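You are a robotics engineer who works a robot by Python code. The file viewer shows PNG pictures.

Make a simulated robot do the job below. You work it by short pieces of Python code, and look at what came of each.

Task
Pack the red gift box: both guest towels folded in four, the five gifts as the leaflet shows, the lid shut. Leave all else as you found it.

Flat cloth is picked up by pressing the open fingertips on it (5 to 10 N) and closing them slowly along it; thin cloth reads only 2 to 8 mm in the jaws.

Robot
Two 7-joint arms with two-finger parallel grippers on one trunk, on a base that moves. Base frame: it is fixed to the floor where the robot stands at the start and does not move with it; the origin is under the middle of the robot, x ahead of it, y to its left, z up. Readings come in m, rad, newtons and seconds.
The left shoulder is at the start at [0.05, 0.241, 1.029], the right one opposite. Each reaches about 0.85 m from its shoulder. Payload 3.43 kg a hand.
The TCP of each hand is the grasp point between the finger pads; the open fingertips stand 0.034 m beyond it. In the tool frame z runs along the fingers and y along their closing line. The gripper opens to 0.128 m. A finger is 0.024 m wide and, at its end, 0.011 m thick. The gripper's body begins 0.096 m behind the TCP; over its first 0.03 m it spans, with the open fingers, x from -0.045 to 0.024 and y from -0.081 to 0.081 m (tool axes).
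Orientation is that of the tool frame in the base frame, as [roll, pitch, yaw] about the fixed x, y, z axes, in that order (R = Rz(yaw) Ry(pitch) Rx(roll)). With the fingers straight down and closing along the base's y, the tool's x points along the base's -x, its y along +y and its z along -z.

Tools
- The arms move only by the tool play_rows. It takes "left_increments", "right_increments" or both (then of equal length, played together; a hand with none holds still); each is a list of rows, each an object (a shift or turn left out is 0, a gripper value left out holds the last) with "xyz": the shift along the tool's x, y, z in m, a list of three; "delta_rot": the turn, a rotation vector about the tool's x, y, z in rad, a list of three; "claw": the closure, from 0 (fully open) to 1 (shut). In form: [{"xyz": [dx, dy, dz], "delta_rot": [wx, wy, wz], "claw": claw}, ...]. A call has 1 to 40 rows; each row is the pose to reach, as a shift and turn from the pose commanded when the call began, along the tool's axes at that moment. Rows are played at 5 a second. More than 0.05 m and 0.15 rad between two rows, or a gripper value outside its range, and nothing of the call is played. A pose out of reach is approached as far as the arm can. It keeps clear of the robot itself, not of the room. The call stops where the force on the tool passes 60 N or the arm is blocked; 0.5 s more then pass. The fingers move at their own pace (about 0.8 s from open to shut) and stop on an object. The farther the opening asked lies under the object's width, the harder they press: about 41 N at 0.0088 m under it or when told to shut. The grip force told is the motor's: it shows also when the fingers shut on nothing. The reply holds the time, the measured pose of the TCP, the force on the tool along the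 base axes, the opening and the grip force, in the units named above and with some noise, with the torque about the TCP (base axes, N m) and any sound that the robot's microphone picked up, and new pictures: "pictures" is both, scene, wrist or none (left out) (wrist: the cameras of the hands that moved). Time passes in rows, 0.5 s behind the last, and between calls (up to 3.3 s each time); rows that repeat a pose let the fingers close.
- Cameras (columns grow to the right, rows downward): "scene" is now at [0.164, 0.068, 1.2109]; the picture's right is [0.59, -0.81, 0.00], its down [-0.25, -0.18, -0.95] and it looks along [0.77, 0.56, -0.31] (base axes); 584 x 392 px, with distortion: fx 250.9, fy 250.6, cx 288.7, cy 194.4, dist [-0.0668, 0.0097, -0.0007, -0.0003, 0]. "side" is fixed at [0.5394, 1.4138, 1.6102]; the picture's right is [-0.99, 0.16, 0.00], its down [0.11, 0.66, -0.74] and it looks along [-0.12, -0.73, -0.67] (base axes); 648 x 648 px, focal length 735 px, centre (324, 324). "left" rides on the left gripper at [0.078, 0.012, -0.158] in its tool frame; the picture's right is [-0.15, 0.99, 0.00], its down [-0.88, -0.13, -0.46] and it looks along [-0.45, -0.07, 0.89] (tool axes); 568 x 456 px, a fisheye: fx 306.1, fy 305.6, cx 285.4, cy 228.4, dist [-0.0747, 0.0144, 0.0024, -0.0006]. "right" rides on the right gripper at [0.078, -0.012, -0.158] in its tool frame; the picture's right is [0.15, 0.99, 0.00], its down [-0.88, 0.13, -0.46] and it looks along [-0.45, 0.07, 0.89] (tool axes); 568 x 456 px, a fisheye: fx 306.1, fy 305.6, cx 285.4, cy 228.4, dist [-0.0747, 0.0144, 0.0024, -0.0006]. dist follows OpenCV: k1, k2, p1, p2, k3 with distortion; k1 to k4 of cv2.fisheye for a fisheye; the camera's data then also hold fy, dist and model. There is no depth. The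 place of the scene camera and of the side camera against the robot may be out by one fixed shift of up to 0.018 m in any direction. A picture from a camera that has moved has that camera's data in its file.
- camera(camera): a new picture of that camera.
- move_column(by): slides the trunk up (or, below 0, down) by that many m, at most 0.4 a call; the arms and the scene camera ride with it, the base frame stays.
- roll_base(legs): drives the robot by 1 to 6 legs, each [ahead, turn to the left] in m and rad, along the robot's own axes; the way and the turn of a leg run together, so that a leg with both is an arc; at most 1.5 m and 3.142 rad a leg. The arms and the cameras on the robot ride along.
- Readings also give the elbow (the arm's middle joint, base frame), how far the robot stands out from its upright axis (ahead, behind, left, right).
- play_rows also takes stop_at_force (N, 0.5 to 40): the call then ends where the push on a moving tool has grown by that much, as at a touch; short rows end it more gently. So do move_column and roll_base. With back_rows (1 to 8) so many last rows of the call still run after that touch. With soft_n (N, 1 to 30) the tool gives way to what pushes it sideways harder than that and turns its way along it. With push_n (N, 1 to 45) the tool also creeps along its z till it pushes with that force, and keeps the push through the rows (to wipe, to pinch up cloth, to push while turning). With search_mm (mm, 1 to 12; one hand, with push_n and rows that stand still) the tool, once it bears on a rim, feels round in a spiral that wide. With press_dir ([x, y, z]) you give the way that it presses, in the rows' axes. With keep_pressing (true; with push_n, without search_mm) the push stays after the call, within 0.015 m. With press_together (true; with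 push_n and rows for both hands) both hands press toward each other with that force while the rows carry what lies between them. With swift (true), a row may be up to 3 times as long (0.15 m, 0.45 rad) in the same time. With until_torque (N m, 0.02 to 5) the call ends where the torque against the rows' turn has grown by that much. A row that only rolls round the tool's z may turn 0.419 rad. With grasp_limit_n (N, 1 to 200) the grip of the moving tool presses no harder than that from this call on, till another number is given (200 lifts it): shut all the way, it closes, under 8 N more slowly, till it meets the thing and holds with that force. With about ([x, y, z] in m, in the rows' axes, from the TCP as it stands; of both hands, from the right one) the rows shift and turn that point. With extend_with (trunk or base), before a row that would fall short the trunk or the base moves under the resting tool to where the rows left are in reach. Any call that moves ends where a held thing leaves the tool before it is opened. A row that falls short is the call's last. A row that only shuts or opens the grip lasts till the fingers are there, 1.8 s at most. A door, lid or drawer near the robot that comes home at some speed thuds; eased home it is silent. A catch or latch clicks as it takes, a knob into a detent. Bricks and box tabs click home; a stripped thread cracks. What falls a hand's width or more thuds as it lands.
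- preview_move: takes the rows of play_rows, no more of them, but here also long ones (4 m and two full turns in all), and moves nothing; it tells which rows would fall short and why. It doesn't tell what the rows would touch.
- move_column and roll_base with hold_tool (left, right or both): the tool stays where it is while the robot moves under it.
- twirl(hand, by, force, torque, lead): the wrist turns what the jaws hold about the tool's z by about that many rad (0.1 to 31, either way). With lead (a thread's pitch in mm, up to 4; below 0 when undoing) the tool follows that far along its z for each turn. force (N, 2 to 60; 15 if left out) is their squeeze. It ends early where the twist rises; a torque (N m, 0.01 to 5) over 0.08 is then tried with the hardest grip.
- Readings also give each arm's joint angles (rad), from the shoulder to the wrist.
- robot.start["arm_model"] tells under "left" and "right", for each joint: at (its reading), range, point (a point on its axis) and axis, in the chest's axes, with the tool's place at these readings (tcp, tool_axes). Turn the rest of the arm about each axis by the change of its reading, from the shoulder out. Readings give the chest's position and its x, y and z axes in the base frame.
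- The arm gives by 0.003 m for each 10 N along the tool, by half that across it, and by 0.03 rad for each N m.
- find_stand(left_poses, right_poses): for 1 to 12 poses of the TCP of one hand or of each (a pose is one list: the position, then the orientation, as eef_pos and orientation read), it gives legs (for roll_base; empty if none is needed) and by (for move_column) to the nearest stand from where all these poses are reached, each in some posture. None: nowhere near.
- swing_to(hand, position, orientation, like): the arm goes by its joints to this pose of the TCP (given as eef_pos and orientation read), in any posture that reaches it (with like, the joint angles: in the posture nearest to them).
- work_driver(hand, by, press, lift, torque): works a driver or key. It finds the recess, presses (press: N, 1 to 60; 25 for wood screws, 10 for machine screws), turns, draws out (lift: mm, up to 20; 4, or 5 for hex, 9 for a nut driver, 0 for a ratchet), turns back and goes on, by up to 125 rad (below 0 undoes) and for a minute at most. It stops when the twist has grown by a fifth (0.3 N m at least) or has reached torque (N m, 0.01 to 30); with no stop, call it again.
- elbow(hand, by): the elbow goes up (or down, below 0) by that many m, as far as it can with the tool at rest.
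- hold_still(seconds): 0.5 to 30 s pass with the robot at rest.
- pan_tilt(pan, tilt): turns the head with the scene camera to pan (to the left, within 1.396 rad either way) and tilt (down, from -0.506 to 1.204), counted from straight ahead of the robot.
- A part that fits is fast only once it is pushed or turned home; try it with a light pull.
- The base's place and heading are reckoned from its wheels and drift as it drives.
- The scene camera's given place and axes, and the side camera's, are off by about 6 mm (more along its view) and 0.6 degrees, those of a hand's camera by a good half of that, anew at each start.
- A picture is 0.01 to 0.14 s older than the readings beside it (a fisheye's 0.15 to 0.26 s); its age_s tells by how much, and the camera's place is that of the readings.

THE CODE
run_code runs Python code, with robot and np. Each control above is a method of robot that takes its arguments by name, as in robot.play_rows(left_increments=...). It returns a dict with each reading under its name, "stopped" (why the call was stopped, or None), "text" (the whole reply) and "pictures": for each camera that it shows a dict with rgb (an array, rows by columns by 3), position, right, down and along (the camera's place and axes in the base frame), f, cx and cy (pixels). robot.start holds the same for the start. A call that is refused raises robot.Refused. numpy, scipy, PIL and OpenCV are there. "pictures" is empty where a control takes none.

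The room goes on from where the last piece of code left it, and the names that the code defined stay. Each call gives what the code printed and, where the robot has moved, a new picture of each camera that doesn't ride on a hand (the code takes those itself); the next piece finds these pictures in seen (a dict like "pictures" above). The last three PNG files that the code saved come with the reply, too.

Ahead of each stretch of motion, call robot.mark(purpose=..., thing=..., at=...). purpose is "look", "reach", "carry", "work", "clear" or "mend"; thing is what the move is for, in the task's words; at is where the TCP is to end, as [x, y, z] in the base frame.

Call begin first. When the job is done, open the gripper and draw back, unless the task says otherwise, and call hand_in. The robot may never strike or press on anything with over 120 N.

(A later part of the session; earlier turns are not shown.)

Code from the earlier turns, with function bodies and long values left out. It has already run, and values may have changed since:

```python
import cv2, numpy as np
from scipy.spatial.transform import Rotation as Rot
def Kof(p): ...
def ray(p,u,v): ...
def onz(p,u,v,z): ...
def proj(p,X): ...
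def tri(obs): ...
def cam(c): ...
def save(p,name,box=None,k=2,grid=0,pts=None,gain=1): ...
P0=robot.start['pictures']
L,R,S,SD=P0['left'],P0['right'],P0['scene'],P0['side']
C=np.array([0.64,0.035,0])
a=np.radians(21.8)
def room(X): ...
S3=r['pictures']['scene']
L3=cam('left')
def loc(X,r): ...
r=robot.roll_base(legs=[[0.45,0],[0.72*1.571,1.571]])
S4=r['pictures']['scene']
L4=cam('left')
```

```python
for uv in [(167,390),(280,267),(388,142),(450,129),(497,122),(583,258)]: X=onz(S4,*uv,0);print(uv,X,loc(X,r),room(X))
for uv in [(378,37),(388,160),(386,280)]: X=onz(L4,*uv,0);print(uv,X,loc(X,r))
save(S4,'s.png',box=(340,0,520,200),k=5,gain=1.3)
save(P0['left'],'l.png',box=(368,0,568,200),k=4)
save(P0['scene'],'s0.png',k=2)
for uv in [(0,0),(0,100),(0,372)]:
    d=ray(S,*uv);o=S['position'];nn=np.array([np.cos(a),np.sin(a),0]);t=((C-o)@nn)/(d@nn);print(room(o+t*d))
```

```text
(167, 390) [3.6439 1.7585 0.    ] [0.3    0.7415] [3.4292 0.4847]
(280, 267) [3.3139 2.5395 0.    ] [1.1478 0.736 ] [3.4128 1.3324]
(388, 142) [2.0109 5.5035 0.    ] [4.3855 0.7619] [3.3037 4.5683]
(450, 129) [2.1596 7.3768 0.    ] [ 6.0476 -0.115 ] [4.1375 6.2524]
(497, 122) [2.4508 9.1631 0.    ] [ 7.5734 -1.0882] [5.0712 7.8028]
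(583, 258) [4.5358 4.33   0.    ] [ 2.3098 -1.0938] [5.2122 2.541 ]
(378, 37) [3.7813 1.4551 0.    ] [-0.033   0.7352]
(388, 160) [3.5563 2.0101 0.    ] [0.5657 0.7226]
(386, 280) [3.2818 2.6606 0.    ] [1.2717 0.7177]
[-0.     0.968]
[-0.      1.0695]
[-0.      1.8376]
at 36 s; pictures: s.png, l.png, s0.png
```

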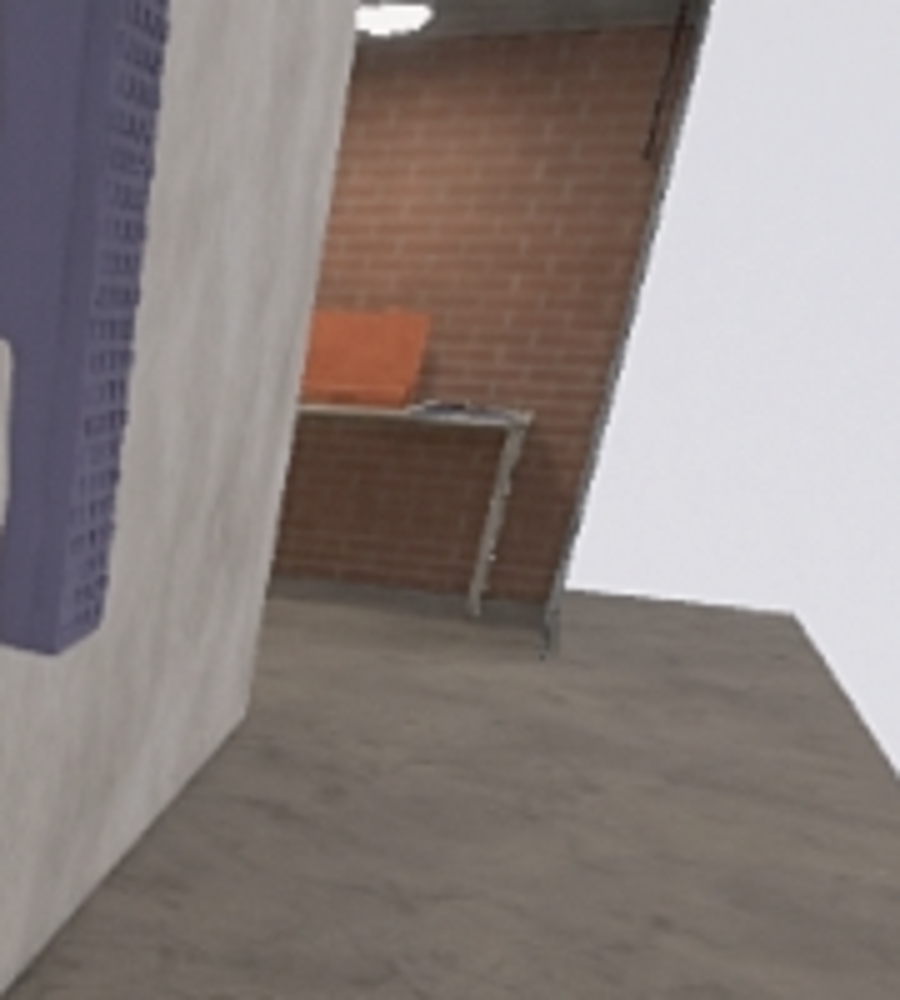

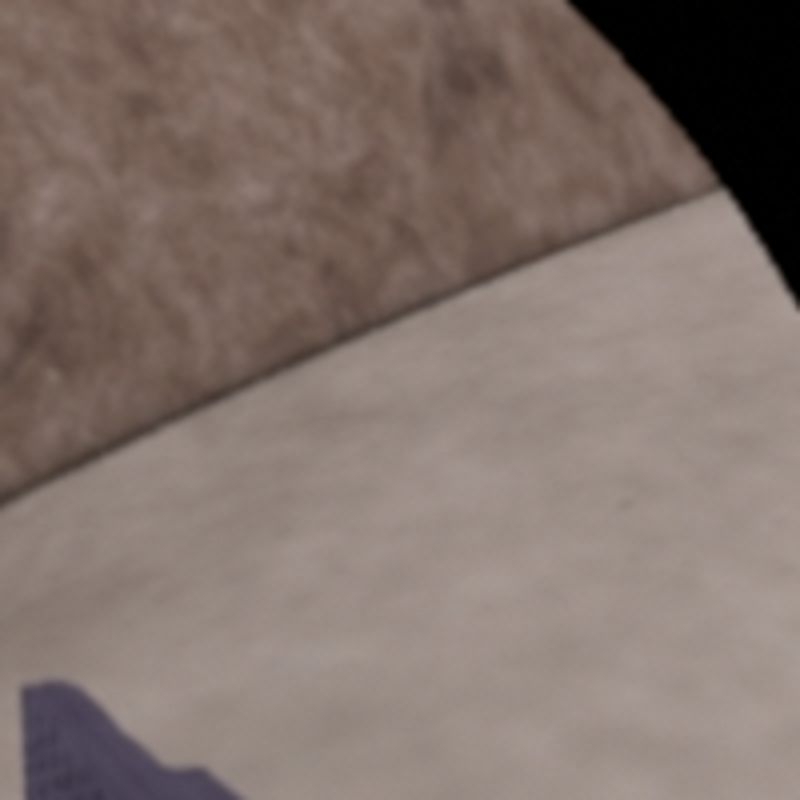

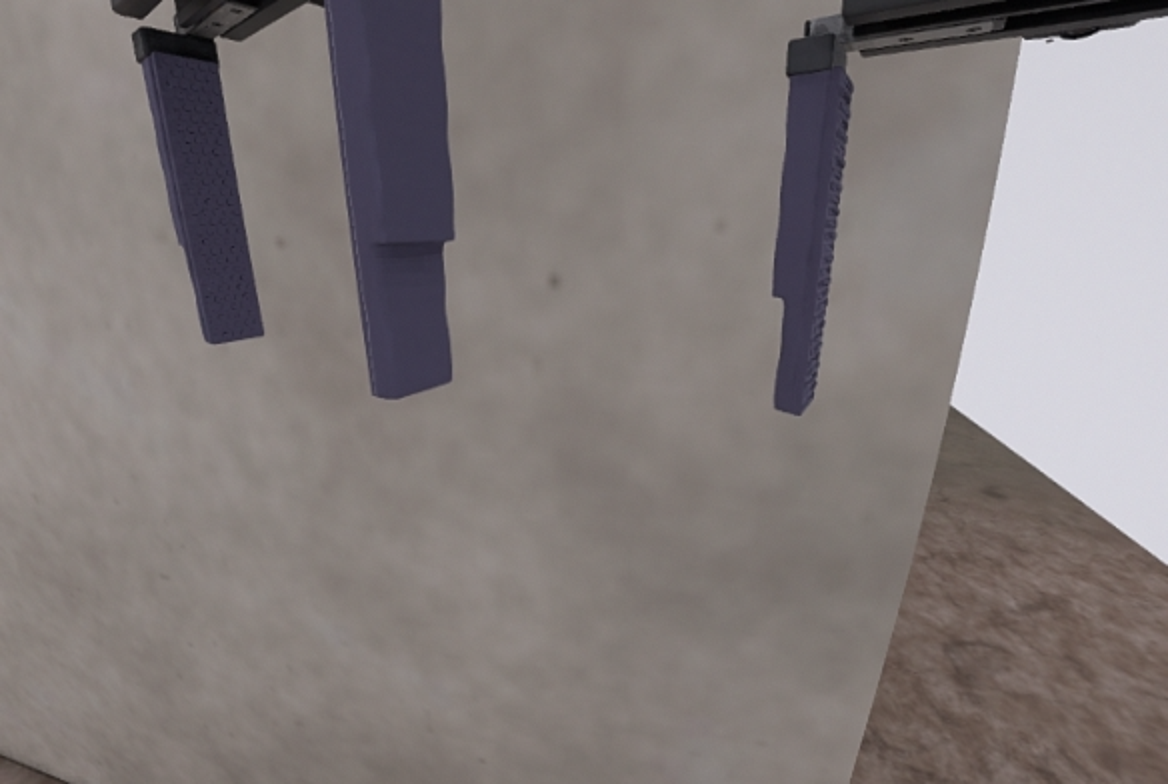

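```python
r=robot.roll_base(legs=[[1.5,0],[1.5,0],[1.0,0]])
S5=r['pictures']['scene']; save(S5,'s.png',k=2,grid=50)
print(r['text'])
L5=cam('left');save(L5,'l.png',k=1.5,grid=50)
```

```text
time_s: 55.3
left_eef_pos: [2.421, 5.5395, 1.1912]
left_orientation: [-3.14, 0.001, -1.124]
left_ft_force: [-0.5, 0.3, 0.4]
left_wrist_torque: [-0.01, -0.01, -0.01]
left_gripper_width: 0.1282
left_gripper_force: 0.2
left_joint angles: [0.117, 2.489, 0.679, 1.623, -0.454, 2.012, -2.515]
left_elbow: [2.383, 5.2784, 1.2829]
right_eef_pos: [2.5789, 5.7404, 1.1699]
right_orientation: [-3.141, 0.0, -1.127]
right_ft_force: [-0.1, -0.7, 0.6]
right_wrist_torque: [0.03, -0.02, 0.02]
right_gripper_width: 0.1283
right_gripper_force: 0.0
right_joint angles: [2.45, -0.094, -1.597, 0.873, 2.363, -2.009, 1.14]
right_elbow: [2.8422, 5.7309, 1.2658]
trunk travel left (down, up): [-0.2, 0.201]
robot x, y, heading: [2.7776, 5.4267, 2.016]
stands out: [0.414, 0.28, 0.494, 0.296]
chest position: [2.7765, 5.4264, 1.0284]
chest axes: [[-0.4297, 0.903, 0.0005], [-0.903, -0.4297, 0.0], [0.0002, -0.0004, 1.0]]
head pan, tilt: [0.55, 0.501]
at 55 s; pictures: scene, side, s.png, l.png
```

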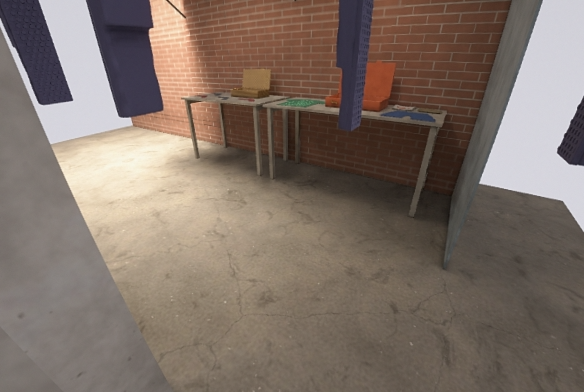

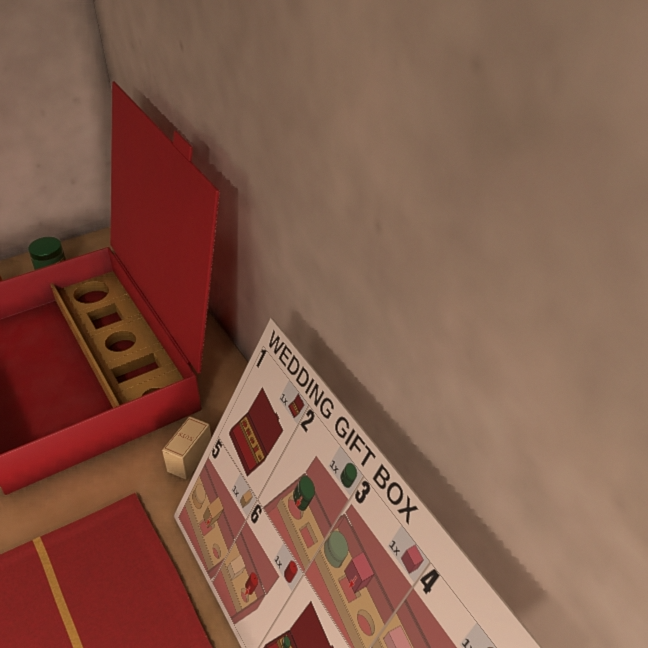

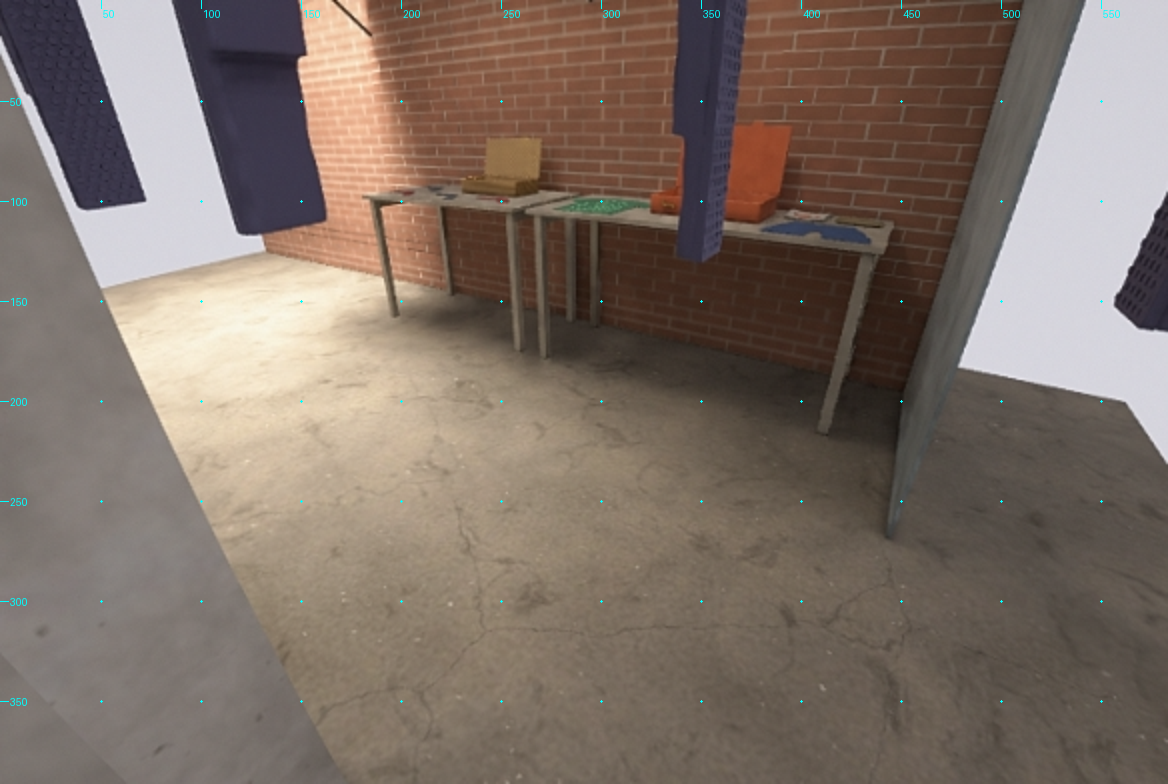

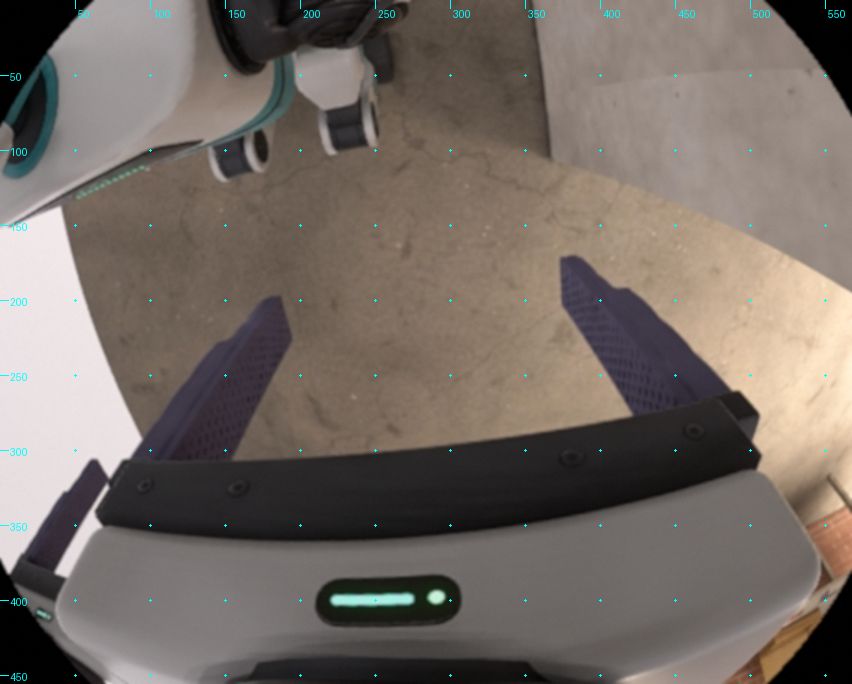

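```python
for uv in [(445,268),(411,216),(272,178),(198,158),(132,126),(52,143)]: X=onz(S5,*uv,0);print(uv,X,loc(X,r),room(X))
for uv in [(356,2),(367,106)]: X=onz(L5,*uv,0);print(uv,X,loc(X,r))
```

```text
(445, 268) [2.2335 7.0473 0.    ] [ 1.6969 -0.2068] [4.0837 5.919 ]
(411, 216) [1.7328 7.412  0.    ] [2.2417 0.088 ] [3.7543 6.4436]
(272, 178) [0.403  6.7884 0.    ] [2.2516 1.5567] [2.288  6.3585]
(198, 158) [-0.7137  6.263   0.    ] [2.2583 2.7908] [1.056  6.2853]
(132, 126) [-3.4643  5.6106  0.    ] [2.854  5.5542] [-1.7402  6.701 ]
(52, 143) [-2.9746  4.2956  0.    ] [1.4563 5.6786] [-1.7739  5.2982]
(356, 2) [2.2732 4.9537 0.    ] [-0.2096  0.6589]
(367, 106) [2.0739 5.4293 0.    ] [0.3054 0.634 ]
at 55 s; pictures: none, as the robot has not moved
```

```python
r=robot.roll_base(legs=[[0.42,0],[0.64*1.571,1.571]])
S6=r['pictures']['scene']; save(S6,'s.png',k=2,grid=50)
print(r['text'])
L6=cam('left');save(L6,'l.png',k=1.5,grid=50)
```

```text
time_s: 62.8
left_eef_pos: [1.6027, 5.7744, 1.1912]
left_orientation: [3.141, -0.001, 0.396]
left_ft_force: [0.2, -1.0, -0.8]
left_wrist_torque: [0.03, 0.01, -0.05]
left_gripper_width: 0.1282
left_gripper_force: 0.1
left_joint angles: [0.117, 2.489, 0.679, 1.623, -0.454, 2.012, -2.515]
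left_elbow: [1.8612, 5.7233, 1.2834]
right_eef_pos: [1.4079, 5.9417, 1.1679]
right_orientation: [-3.141, 0.001, 0.394]
right_ft_force: [0.3, 0.1, -0.2]
right_wrist_torque: [-0.02, 0.04, -0.04]
right_gripper_width: 0.1283
right_gripper_force: 0.0
right_joint angles: [2.449, -0.094, -1.597, 0.873, 2.361, -2.009, 1.14]
right_elbow: [1.4312, 6.2043, 1.2619]
trunk travel left (down, up): [-0.2, 0.201]
robot x, y, heading: [1.7337, 6.1247, -2.745]
stands out: [0.415, 0.28, 0.494, 0.296]
chest position: [1.7333, 6.1225, 1.0286]
chest axes: [[-0.9229, -0.385, 0.0002], [0.385, -0.9229, 0.0], [0.0002, 0.0001, 1.0]]
head pan, tilt: [0.55, 0.501]
cut short: leg 2
at 63 s; pictures: scene, side, s.png, l.png
```

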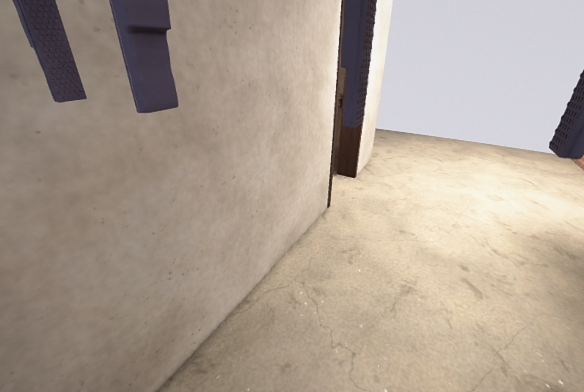

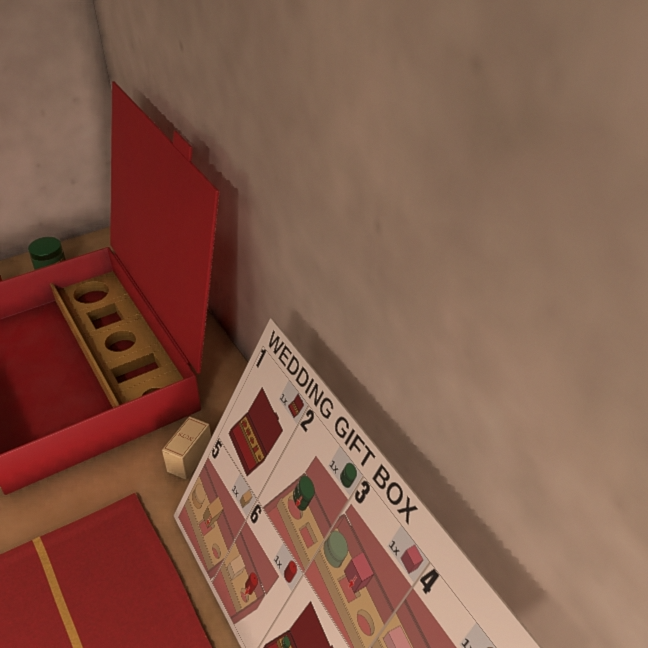

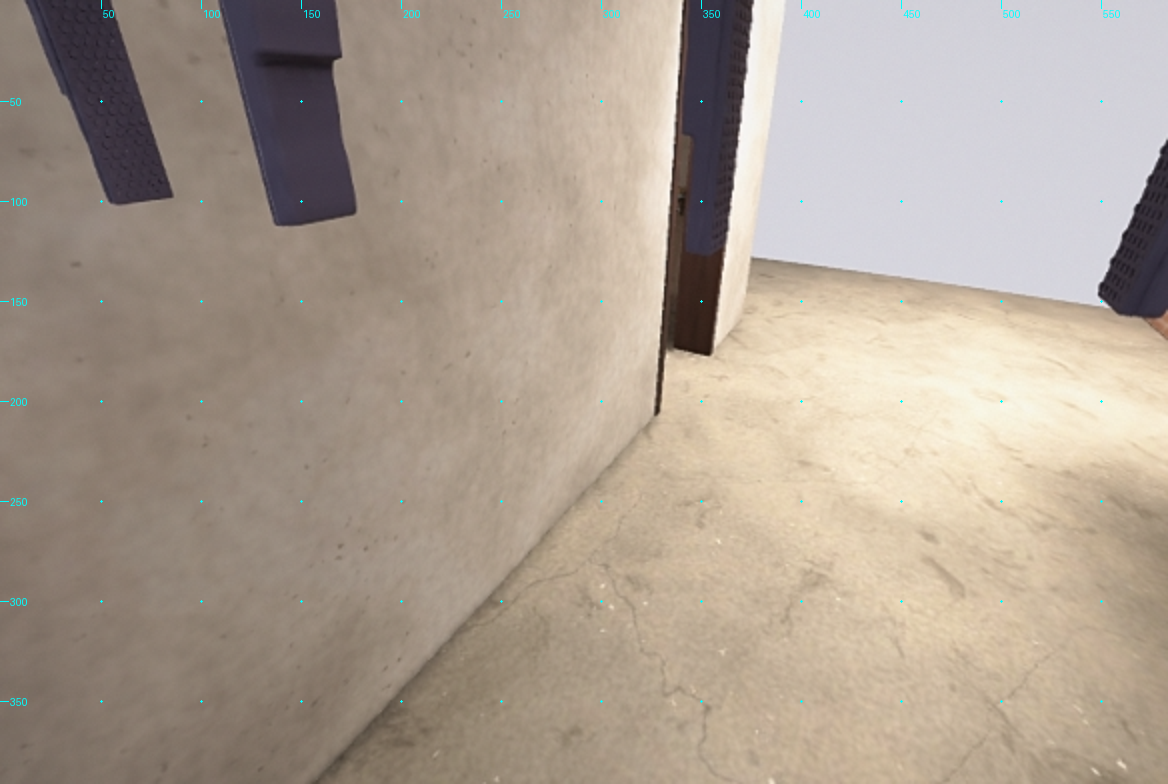

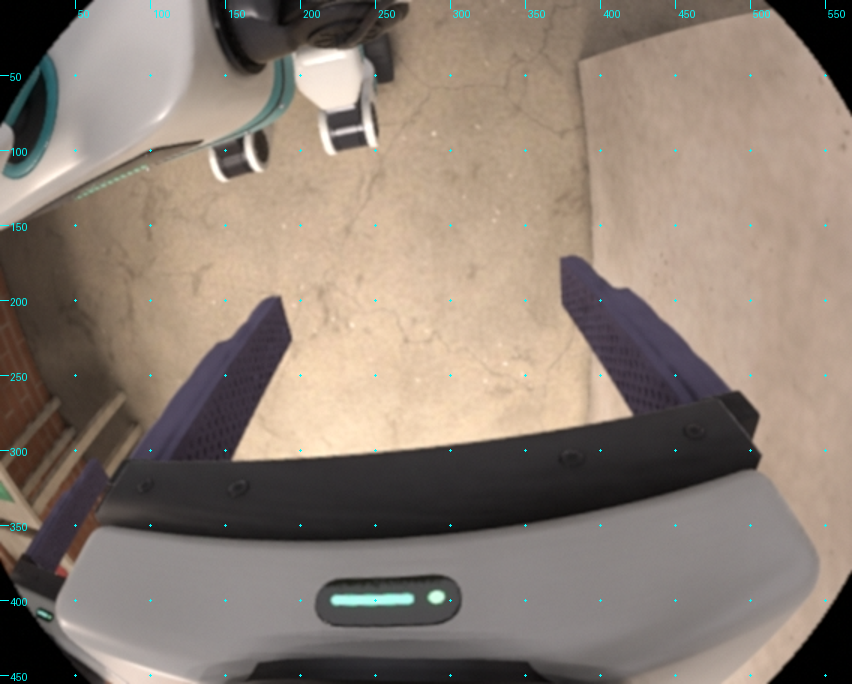

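```python
for uv in [(157,390),(250,290),(328,207),(355,177),(337,174),(370,160)]: X=onz(S6,*uv,0);print(uv,X,loc(X,r),room(X))
for uv in [(386,41),(395,160),(394,280)]: X=onz(L6,*uv,0);print(uv,X,loc(X,r))
save(S6,'s.png',box=(300,0,400,220),k=5,gain=1.6)
```

```text
(157, 390) [1.7715 5.3018 0.    ] [0.283  0.7737] [3.0065 4.4699]
(250, 290) [1.1985 5.0577 0.    ] [0.9058 0.7774] [2.3838 4.4561]
(328, 207) [0.1812 4.644  0.    ] [2.004  0.7661] [1.2856 4.4498]
(355, 177) [-0.5228  4.349   0.    ] [2.7673 0.7662] [0.5224 4.4373]
(337, 174) [-0.4154  4.1697  0.    ] [2.7375 0.9732] [0.5556 4.2309]
(370, 160) [-1.108   4.1011  0.    ] [3.4028 0.7688] [-0.113   4.4245]
(386, 41) [2.035  5.4158 0.    ] [-0.0041  0.7702]
(395, 160) [1.4918 5.2048 0.    ] [0.5785 0.7551]
(394, 280) [0.8343 4.9232 0.    ] [1.2937 0.7608]
at 63 s; pictures: s.png
```

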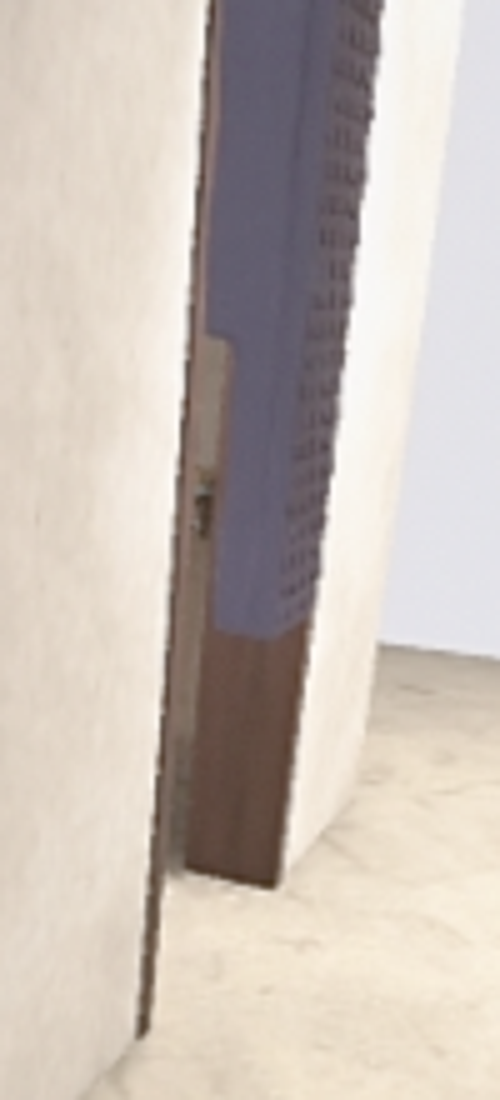

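```python
r=robot.roll_base(legs=[[1.2,0],[1.2,0],[0,1.571]])
r=robot.pan_tilt(pan=0.0,tilt=0.55)
S7=r['pictures']['scene']; save(S7,'s.png',k=2,grid=50)
print(r['text'])
L7=cam('left');save(L7,'l.png',k=1.5,grid=50)
R7=cam('right');save(R7,'r.png',k=1.5,grid=50)
```

```text
time_s: 79.5
left_eef_pos: [-0.1315, 5.0735, 1.1905]
left_orientation: [-3.141, -0.001, 1.917]
left_ft_force: [-0.5, -0.3, 0.4]
left_wrist_torque: [0.02, 0.01, 0.0]
left_gripper_width: 0.1282
left_gripper_force: 0.1
left_joint angles: [0.117, 2.489, 0.679, 1.625, -0.454, 2.012, -2.513]
left_elbow: [-0.0676, 5.331, 1.2805]
right_eef_pos: [-0.3082, 4.8878, 1.1692]
right_orientation: [3.142, -0.001, 1.916]
right_ft_force: [0.7, -0.6, -0.3]
right_wrist_torque: [0.02, 0.0, 0.01]
right_gripper_width: 0.1283
right_gripper_force: 0.0
right_joint angles: [2.449, -0.093, -1.595, 0.874, 2.36, -2.011, 1.141]
right_elbow: [-0.571, 4.9216, 1.2643]
trunk travel left (down, up): [-0.2, 0.201]
robot x, y, heading: [-0.4749, 5.2211, -1.223]
stands out: [0.415, 0.28, 0.494, 0.296]
chest position: [-0.4737, 5.2215, 1.0285]
chest axes: [[0.3386, -0.9409, 0.0], [0.9409, 0.3386, 0.0], [0.0, 0.0, 1.0]]
head pan, tilt: [0.002, 0.55]
at 80 s; pictures: scene, side, s.png, l.png, r.png
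```

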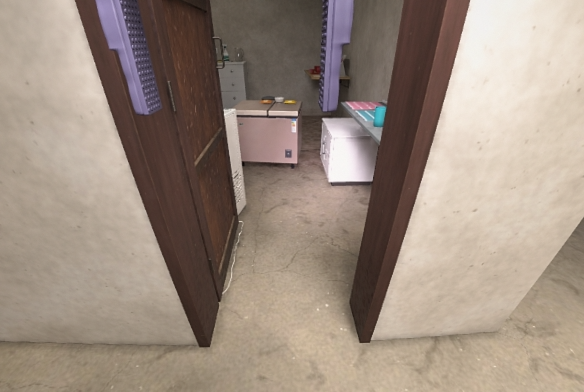

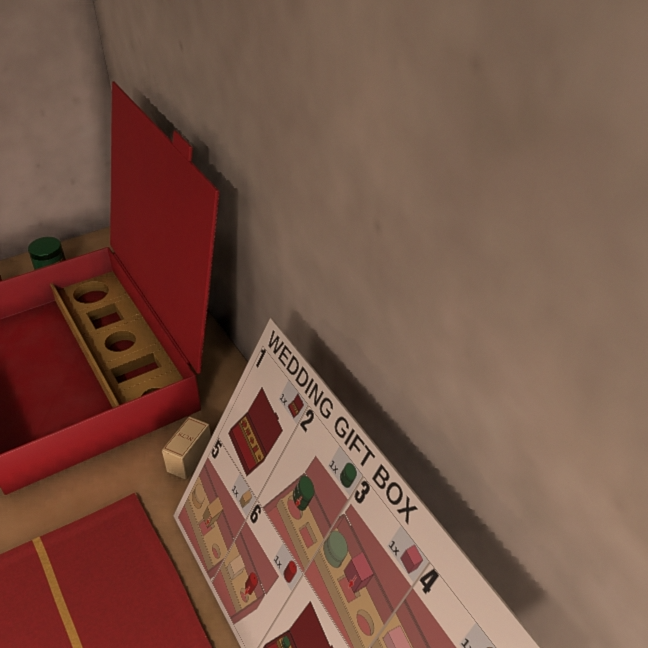

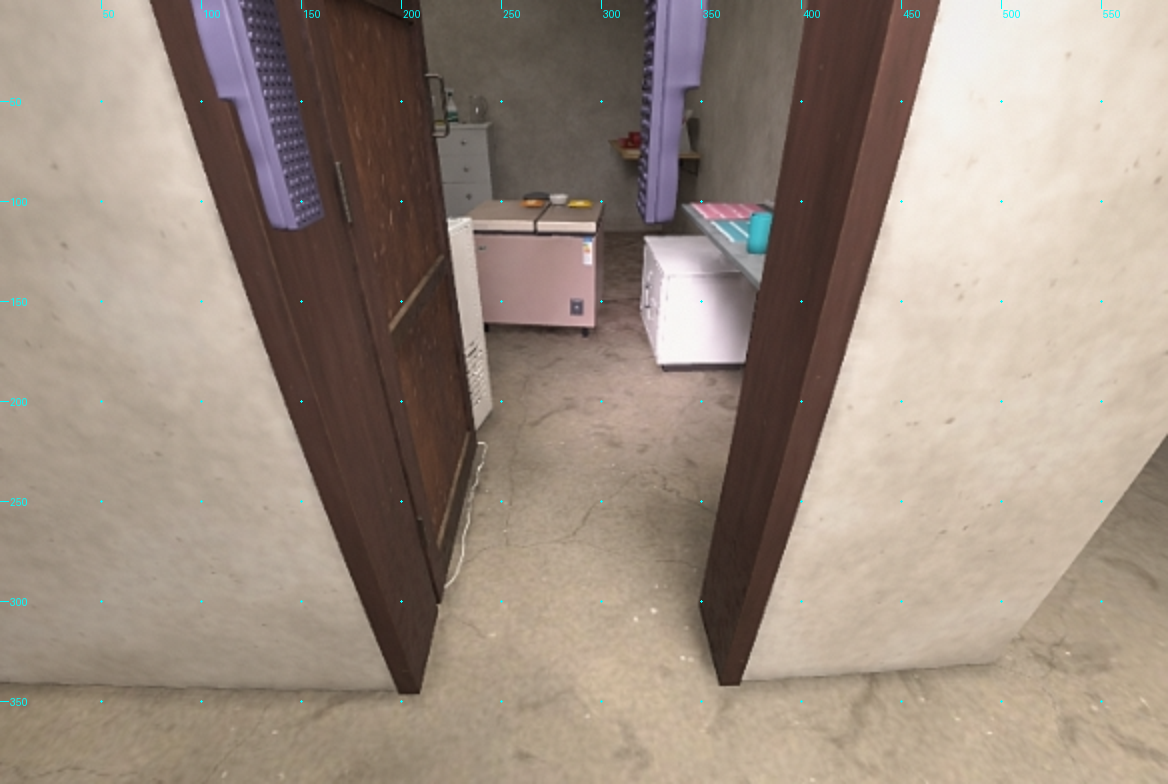

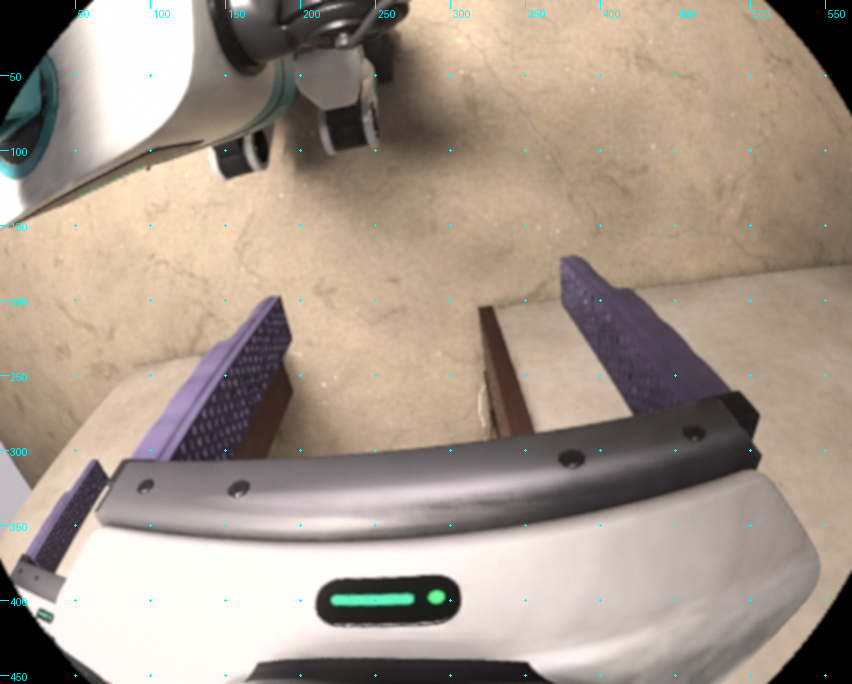

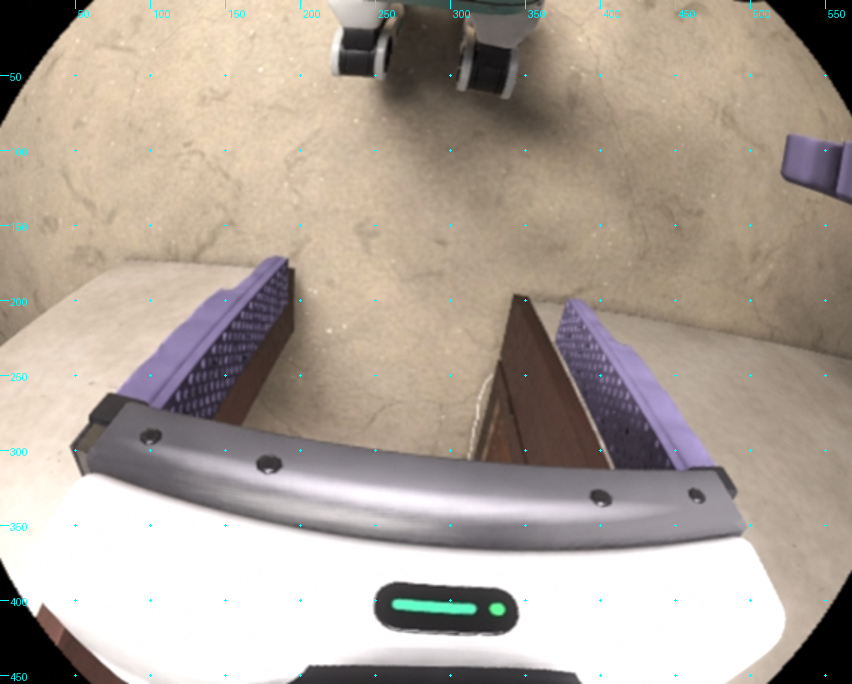

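```python
r7=r
def pl(p,pts,r,z=0):
    for k,uv in pts.items(): X=onz(p,*uv,z);print(k,uv,loc(X,r).round(3))
pl(S7,dict(jl0=(209,346),jl1=(218,306),jr0=(359.5,342),jr1=(349,303),doorend=(237,222),cable=(241,221),cable2=(231,280),wh=(245,205),wh0=(238,214),fzR=(292,167),fzL=(243,165),cabL=(331,184),cabR=(371,184),cabfar=(320,155),farwall=(310,115),corner=(498,331),w=(0,341),w2=(199,344),w3=(371,340)),r)
pl(R7,dict(jl0=(343,196),jl1=(332,240),jr0=(195,179),jr1=(195,220)),r)
pl(L7,dict(jl0=(319,205),jl1=(323,247)),r)
save(S7,'s.png',box=(200,20,400,240),k=6,grid=20,gain=1.3)
```

```text
jl0 (209, 346) [0.772 0.368]
jl1 (218, 306) [0.983 0.374]
jr0 (359.5, 342) [ 0.791 -0.331]
jr1 (349, 303) [ 1.002 -0.323]
doorend (237, 222) [1.709 0.397]
cable (241, 221) [1.722 0.368]
cable2 (231, 280) [1.156 0.337]
wh (245, 205) [1.944 0.369]
wh0 (238, 214) [1.814 0.407]
fzR (292, 167) [ 2.694 -0.038]
fzL (243, 165) [2.749 0.511]
cabL (331, 184) [ 2.309 -0.412]
cabR (371, 184) [ 2.31  -0.806]
cabfar (320, 155) [ 3.038 -0.384]
farwall (310, 115) [ 5.008 -0.409]
corner (498, 331) [ 0.817 -1.036]
w (0, 341) [0.749 1.401]
w2 (199, 344) [0.78  0.417]
w3 (371, 340) [ 0.799 -0.388]
jl0 (343, 196) [0.759 0.374]
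jl1 (332, 240) [0.999 0.371]
jr0 (195, 179) [ 0.77  -0.329]
jr1 (195, 220) [ 0.986 -0.323]
jl0 (319, 205) [0.762 0.358]
jl1 (323, 247) [0.999 0.356]
at 80 s; pictures: s.png
```

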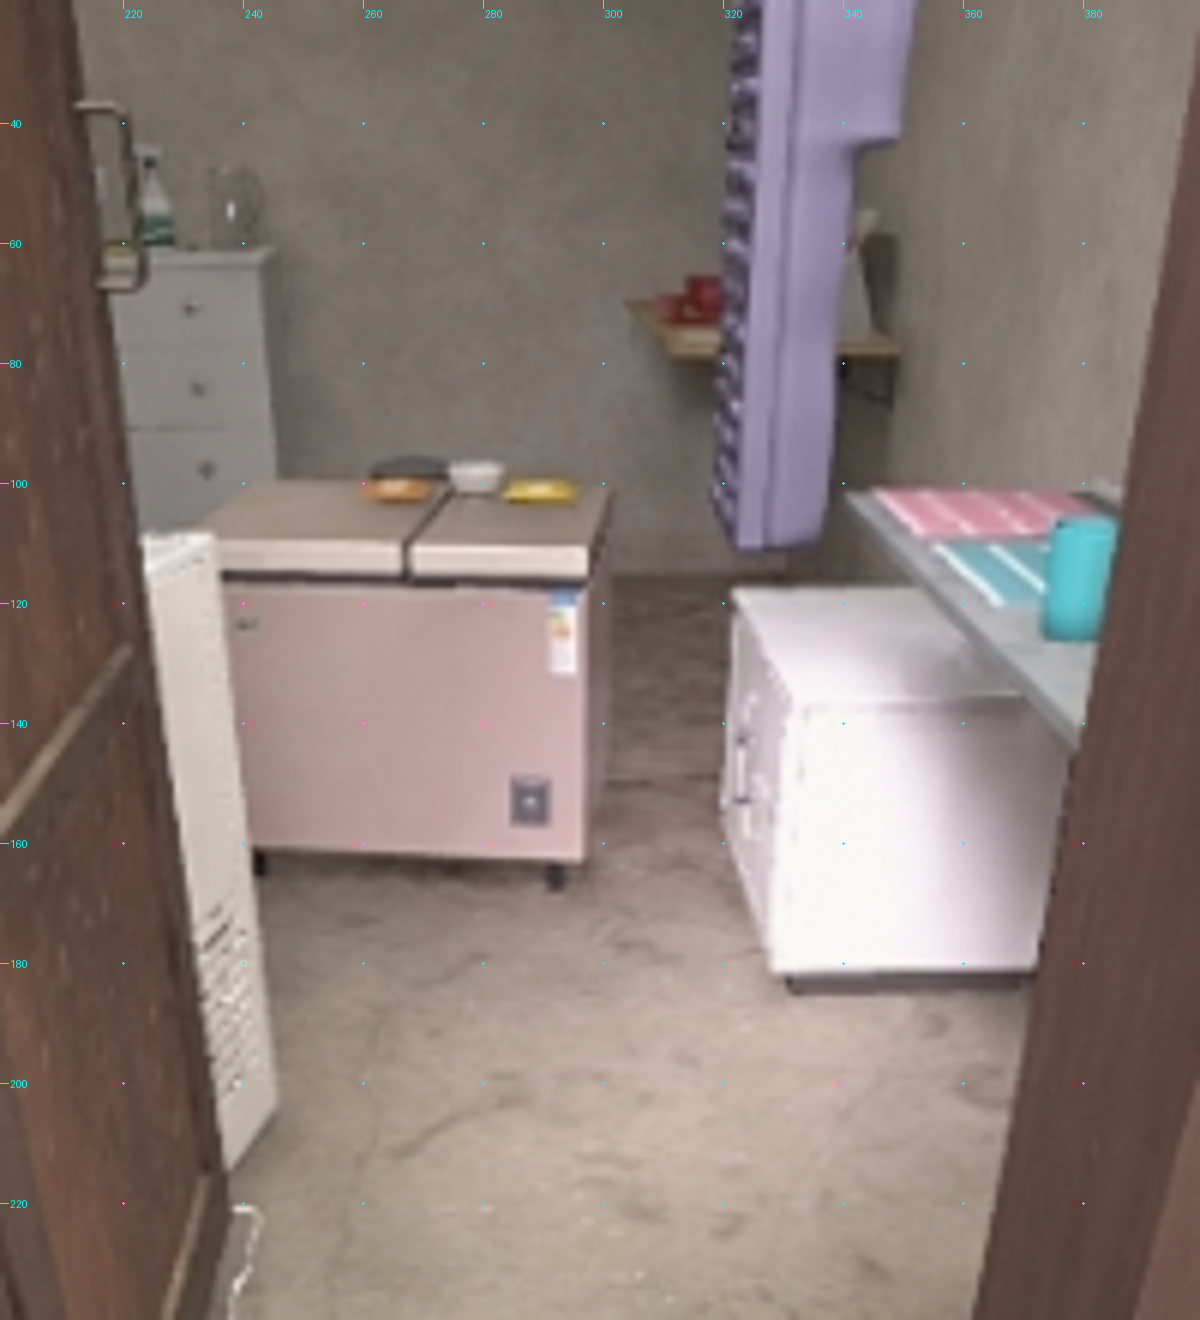

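```python
from scipy.optimize import least_squares
AM=robot.start['arm_model']
def fk(h,q,full=False):
    m=AM[h]; Rm=np.eye(3); t=np.zeros(3); pts=[];axs=[]
    for i in range(7):
        p=np.array(m['point'][i]); ax=np.array(m['axis'][i]); ax=ax/np.linalg.norm(ax)
        pts.append(Rm@p+t); axs.append(Rm@ax)
        Ri=Rot.from_rotvec(ax*(q[i]-m['at'][i])).as_matrix()
        t=t+Rm@(p-Ri@p); Rm=Rm@Ri
    P=Rm@np.array(m['tcp'])+t; Rt=Rm@np.array(m['tool_axes']).T
    return (P,Rt,np.array(pts),np.array(axs)) if full else (P,Rt)
def ik(h,P,Rt,q0,el=None,w=1e-3,mar=0.02):
    lo,hi=np.array(AM[h]['range']).T; lo=lo+mar;hi=hi-mar; q0=np.clip(q0,lo+1e-3,hi-1e-3)
    def f(q):
        p,Rr,pts,_=fk(h,q,True)
        e=[p-P,0.3*Rot.from_matrix(Rr@Rt.T).as_rotvec(),w*(q-q0)]
        if el is not None: e.append(0.05*(pts[3]-el))
        return np.concatenate(e)
    s=least_squares(f,q0,bounds=(lo,hi),max_nfev=60)
    e=f(s.x); return s.x,np.linalg.norm(e[:6])
for h in ('left','right'):
    p,Rr,pts,axs=fk(h,np.zeros(7),True); print(h,p,'\n',Rr,'\n',pts,'\n',axs)
def Rdown(yaw=0,pitch=0):
    # yaw 0: camera toward the robot; pitch>0: fingers lean ahead
    return Rot.from_euler('z',yaw).as_matrix()@Rot.from_euler('y',-pitch).as_matrix()@np.diag([-1.,1,-1])
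rng=np.random.default_rng(0)
for h,sg in (('left',1),('right',-1)):
  for yaw in (0,np.pi):
    Rt=Rot.from_euler('y',-0.6).as_matrix()@Rdown(yaw)
    sols=[]
    for k in range(12):
        lo,hi=np.array(AM[h]['range']).T
        q,e=ik(h,np.array([0.39,sg*0.16,-0.27]),Rt,rng.uniform(lo,hi),el=np.array([0.05,sg*0.23,-0.31]),w=1e-4)
        if e<3e-3 and not any(np.abs(q-s).max()<0.3 for s in sols): sols.append(q); print(h,yaw,q.round(2),fk(h,q,True)[2][3])
```

```text
left [ 0.05    0.2411 -0.846 ] 
 [[-1.      0.0001  0.    ]
 [ 0.0001  1.      0.    ]
 [-0.      0.     -1.    ]] 
 [[ 0.05    0.1768  0.    ]
 [ 0.05    0.2412  0.    ]
 [ 0.05    0.2413 -0.0929]
 [ 0.07    0.2413 -0.31  ]
 [ 0.05    0.2412 -0.406 ]
 [ 0.05    0.2412 -0.61  ]
 [ 0.0501  0.2412 -0.665 ]] 
 [[ 0.     -1.      0.    ]
 [ 1.      0.      0.    ]
 [-0.      0.      1.    ]
 [ 0.     -1.      0.    ]
 [-0.      0.      1.    ]
 [-0.     -1.      0.0001]
 [-0.     -0.      1.    ]]
right [ 0.0499 -0.2411 -0.8459] 
 [[-1.     -0.     -0.0002]
 [-0.      1.      0.0001]
 [ 0.0002  0.0001 -1.    ]] 
 [[ 0.05   -0.1767  0.    ]
 [ 0.05   -0.2411  0.    ]
 [ 0.05   -0.2411 -0.093 ]
 [ 0.07   -0.2412 -0.31  ]
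 [ 0.0499 -0.2412 -0.4059]
 [ 0.0498 -0.2412 -0.6099]
 [ 0.0499 -0.2411 -0.6649]] 
 [[ 0.     -1.      0.    ]
 [-1.      0.      0.    ]
 [-0.0001  0.     -1.    ]
 [-0.     -1.      0.    ]
 [-0.0002  0.     -1.    ]
 [ 0.0001 -1.     -0.0001]
 [-0.0002  0.0001 -1.    ]]
left 0 [ 0.03 -0.05 -0.36  2.49 -0.25 -1.94  0.19] [ 0.0768  0.2199 -0.3087]
left 0 [-1.13  2.55  0.78  2.49  0.74 -1.2   2.11] [0.2955 0.4035 0.0995]
left 0 [-1.13  2.55  0.78  2.49 -2.4   1.2  -1.03] [0.2955 0.4035 0.0995]
left 0 [ 0.43  0.58 -0.77  2.48 -2.84  1.93 -2.14] [ 0.1742  0.3998 -0.2365]
left 3.141592653589793 [-1.13  2.55  0.78  2.49 -2.4   1.2   2.11] [0.2955 0.4035 0.0995]
left 3.141592653589793 [ 0.03 -0.05 -0.36  2.49 -0.25 -1.94 -2.95] [ 0.0767  0.2199 -0.3088]
left 3.141592653589793 [ 0.43  0.58 -0.77  2.48 -2.84  1.93  1.  ] [ 0.1743  0.3999 -0.2364]
left 3.141592653589793 [ 0.   -0.12 -0.34  2.49  2.84  1.92  0.12] [ 0.0691  0.1989 -0.3071]
left 3.141592653589793 [-1.13  2.55  0.78  2.49  0.74 -1.2  -1.03] [0.2955 0.4035 0.0995]
right 0 [-1.13  2.55  0.78  2.49  0.74 -1.2   2.11] [ 0.2954 -0.4034  0.0995]
right 0 [ 0.03 -0.05 -0.36  2.49 -0.25 -1.94  0.19] [ 0.0767 -0.2199 -0.3087]
right 3.141592653589793 [ 0.43  0.58 -0.77  2.49 -2.84  1.93  1.  ] [ 0.1742 -0.3996 -0.2365]
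right 3.141592653589793 [ 0.03 -0.05 -0.36  2.49 -0.25 -1.94 -2.95] [ 0.0768 -0.2199 -0.3087]
right 3.141592653589793 [ 0.   -0.12 -0.34  2.49  2.84  1.92  0.11] [ 0.0693 -0.1986 -0.3071]
right 3.141592653589793 [-1.13  2.55  0.78  2.49  0.74 -1.2  -1.03] [ 0.2954 -0.4034  0.0995]
right 3.141592653589793 [-1.13  2.55  0.78  2.49 -2.4   1.2   2.11] [ 0.2954 -0.4034  0.0995]
at 80 s; pictures: none, as the robot has not moved
```

```python
def chest(r): return np.array(r['chest position']), np.array(r['chest axes']).T
def eul(Rm): return Rot.from_matrix(Rm).as_euler('xyz').tolist()
def q2pose(h,q,r):
    c,A=chest(r); p,Rm=fk(h,q); return (c+A@p), A@Rm
qT=np.array([-0.05,-0.06,-0.22,2.35,-0.1,-1.65,0.1])
p,Rm,pts,_=fk('left',qT,True); print(p,Rm,pts)
robot.mark(purpose="reach",thing="the red gift box, through the narrow doorway (arms tucked)",at=(q2pose('left',qT,r)[0]+[0,0,0.19]).tolist())
r=robot.move_column(by=0.19)
for h in ('left','right'):
    P,Rm=q2pose(h,qT,r)
    try:
        r=robot.swing_to(hand=h,position=P.tolist(),orientation=eul(Rm),like=qT.tolist())
        print(r['text'])
    except robot.Refused as e: print(h,'refused',e); break
```

```text
[ 0.4293  0.1596 -0.308 ] [[-0.7905  0.0705  0.6084]
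 [ 0.021   0.9959 -0.0881]
 [-0.6121 -0.0569 -0.7888]] [[ 0.05    0.1768  0.    ]
 [ 0.05    0.2412  0.    ]
 [ 0.0453  0.2357 -0.0926]
 [ 0.054   0.2183 -0.3098]
 [ 0.137   0.2035 -0.2596]
 [ 0.2857  0.1805 -0.1219]
 [ 0.3192  0.1756 -0.1652]]
left refused it found no way there; nothing moved
at 82 s; pictures: scene, side
```

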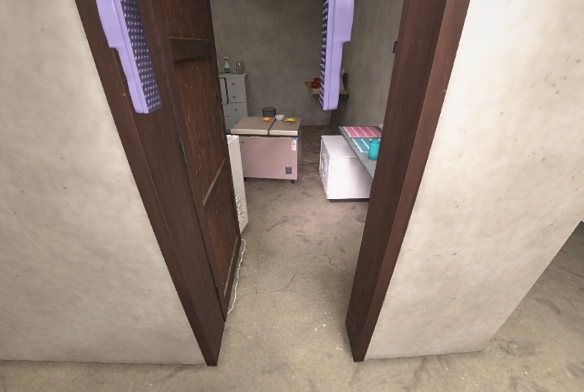

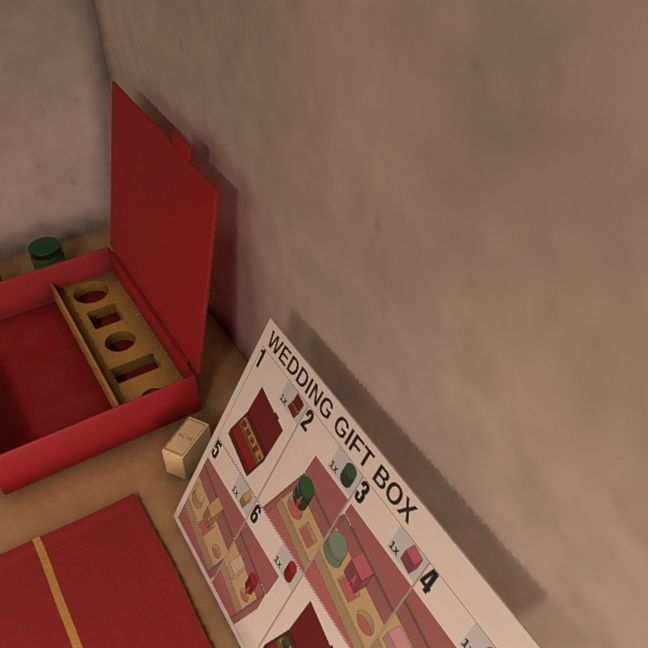

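```python
S8=seen['scene']; r8=r
def seg(h,qa,qb,n=25):
    ps=[];els=[];ws=[]
    for t in np.linspace(0,1,n):
        p,Rm,pts,_=fk(h,qa+(qb-qa)*t,True); ps.append(p+0.034*Rm[:,2]*0); els.append(pts[3]); ws.append(pts[5])
    ps=np.array(ps); d=ps[-1]-ps[0]; L=np.linalg.norm(d)
    tt=np.clip((ps-ps[0])@d/L**2,0,1); dev=np.linalg.norm(ps-ps[0]-tt[:,None]*d,axis=1).max()
    sink=min(ps[0,2],ps[-1,2])-ps[:,2].min()
    return dev,sink,ps,np.array(els),np.array(ws)
ql=np.array(r['left_joint angles']);qr=np.array(r['right_joint angles'])
for h,q in (('left',ql),('right',qr)):
    dev,sink,ps,els,ws=seg(h,q,qT,11); print(h,dev,sink);print(np.hstack([ps,els,ws]).round(2))
```

```text
left 0.2867653471229673 0.0
[[ 0.25  0.27  0.16  0.04  0.42  0.25  0.25  0.27  0.4 ]
 [ 0.32  0.26  0.14  0.05  0.48  0.2   0.28  0.36  0.35]
 [ 0.38  0.25  0.13  0.06  0.52  0.13  0.31  0.43  0.27]
 [ 0.44  0.27  0.14  0.06  0.55  0.06  0.33  0.47  0.18]
 [ 0.49  0.3   0.13  0.07  0.55 -0.02  0.34  0.48  0.09]
 [ 0.54  0.35  0.09  0.07  0.53 -0.1   0.34  0.46  0.  ]
 [ 0.56  0.38  0.01  0.07  0.5  -0.18  0.34  0.42 -0.07]
 [ 0.57  0.39 -0.09  0.07  0.44 -0.24  0.33  0.36 -0.12]
 [ 0.55  0.34 -0.19  0.07  0.38 -0.28  0.32  0.3  -0.14]
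 [ 0.5   0.26 -0.27  0.06  0.3  -0.31  0.3   0.23 -0.14]
 [ 0.43  0.16 -0.31  0.05  0.22 -0.31  0.29  0.18 -0.12]]
right 0.1995258110679685 0.0
[[ 0.37  0.04  0.14  0.25 -0.19  0.24  0.37  0.04  0.38]
 [ 0.4   0.05  0.06  0.3  -0.19  0.18  0.4   0.07  0.29]
 [ 0.41  0.07 -0.01  0.33 -0.19  0.12  0.42  0.08  0.22]
 [ 0.41  0.09 -0.07  0.35 -0.2   0.05  0.41  0.08  0.16]
 [ 0.41  0.11 -0.11  0.36 -0.2  -0.03  0.41  0.06  0.12]
 [ 0.41  0.12 -0.14  0.34 -0.2  -0.1   0.4   0.04  0.08]
 [ 0.43  0.12 -0.16  0.31 -0.2  -0.17  0.39  0.    0.04]
 [ 0.45  0.09 -0.19  0.26 -0.21 -0.23  0.38 -0.04 -0.01]
 [ 0.46  0.04 -0.22  0.2  -0.21 -0.27  0.36 -0.09 -0.05]
 [ 0.46 -0.05 -0.26  0.13 -0.21 -0.3   0.33 -0.14 -0.09]
 [ 0.43 -0.16 -0.31  0.05 -0.22 -0.31  0.29 -0.18 -0.12]]
at 82 s; pictures: none, as the robot has not moved
```

```python
qv=ql+(qT-ql)*0.62; qv[5]=-0.45
print(seg('left',ql,qv)[:2],seg('left',qv,qT)[:2],seg('left',ql,qv)[2][:,0].max())
def swq(h,q):
    global r
    P,Rm=q2pose(h,q,r)
    r=robot.swing_to(hand=h,position=P.tolist(),orientation=eul(Rm),like=list(map(float,q)))
    print(h,r['stopped'],r[h+'_joint angles'],r['stands out'])
try:
    swq('left',qv); swq('left',qT); swq('right',qT)
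except robot.Refused as e: print('refused',e)
print(r['text'])
```

```text
(np.float64(0.12096797986978129), np.float64(0.0)) (np.float64(0.08384761179357234), np.float64(0.0)) 0.5705305463670383
refused it found no way there; nothing moved
time_s: 82.3
left_eef_pos: [-0.1318, 5.0737, 1.38]
left_orientation: [-3.141, -0.001, 1.917]
left_ft_force: [-0.9, -1.4, -0.1]
left_wrist_torque: [0.01, 0.01, 0.01]
left_gripper_width: 0.1282
left_gripper_force: 0.0
left_joint angles: [0.117, 2.489, 0.681, 1.62, -0.454, 2.016, -2.515]
left_elbow: [-0.065, 5.3292, 1.4709]
right_eef_pos: [-0.3074, 4.8875, 1.3584]
right_orientation: [3.142, -0.001, 1.914]
right_ft_force: [-0.8, -0.5, -0.4]
right_wrist_torque: [-0.01, 0.02, 0.01]
right_gripper_width: 0.1283
right_gripper_force: 0.1
right_joint angles: [2.452, -0.098, -1.599, 0.86, 2.363, -2.016, 1.134]
right_elbow: [-0.5712, 4.9257, 1.4515]
trunk travel left (down, up): [-0.39, 0.011]
robot x, y, heading: [-0.4749, 5.2211, -1.223]
stands out: [0.416, 0.28, 0.494, 0.296]
chest position: [-0.4739, 5.2208, 1.2173]
chest axes: [[0.3386, -0.9409, -0.0002], [0.9409, 0.3386, -0.0001], [0.0002, -0.0001, 1.0]]
head pan, tilt: [0.002, 0.55]
at 82 s; pictures: scene, side
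```

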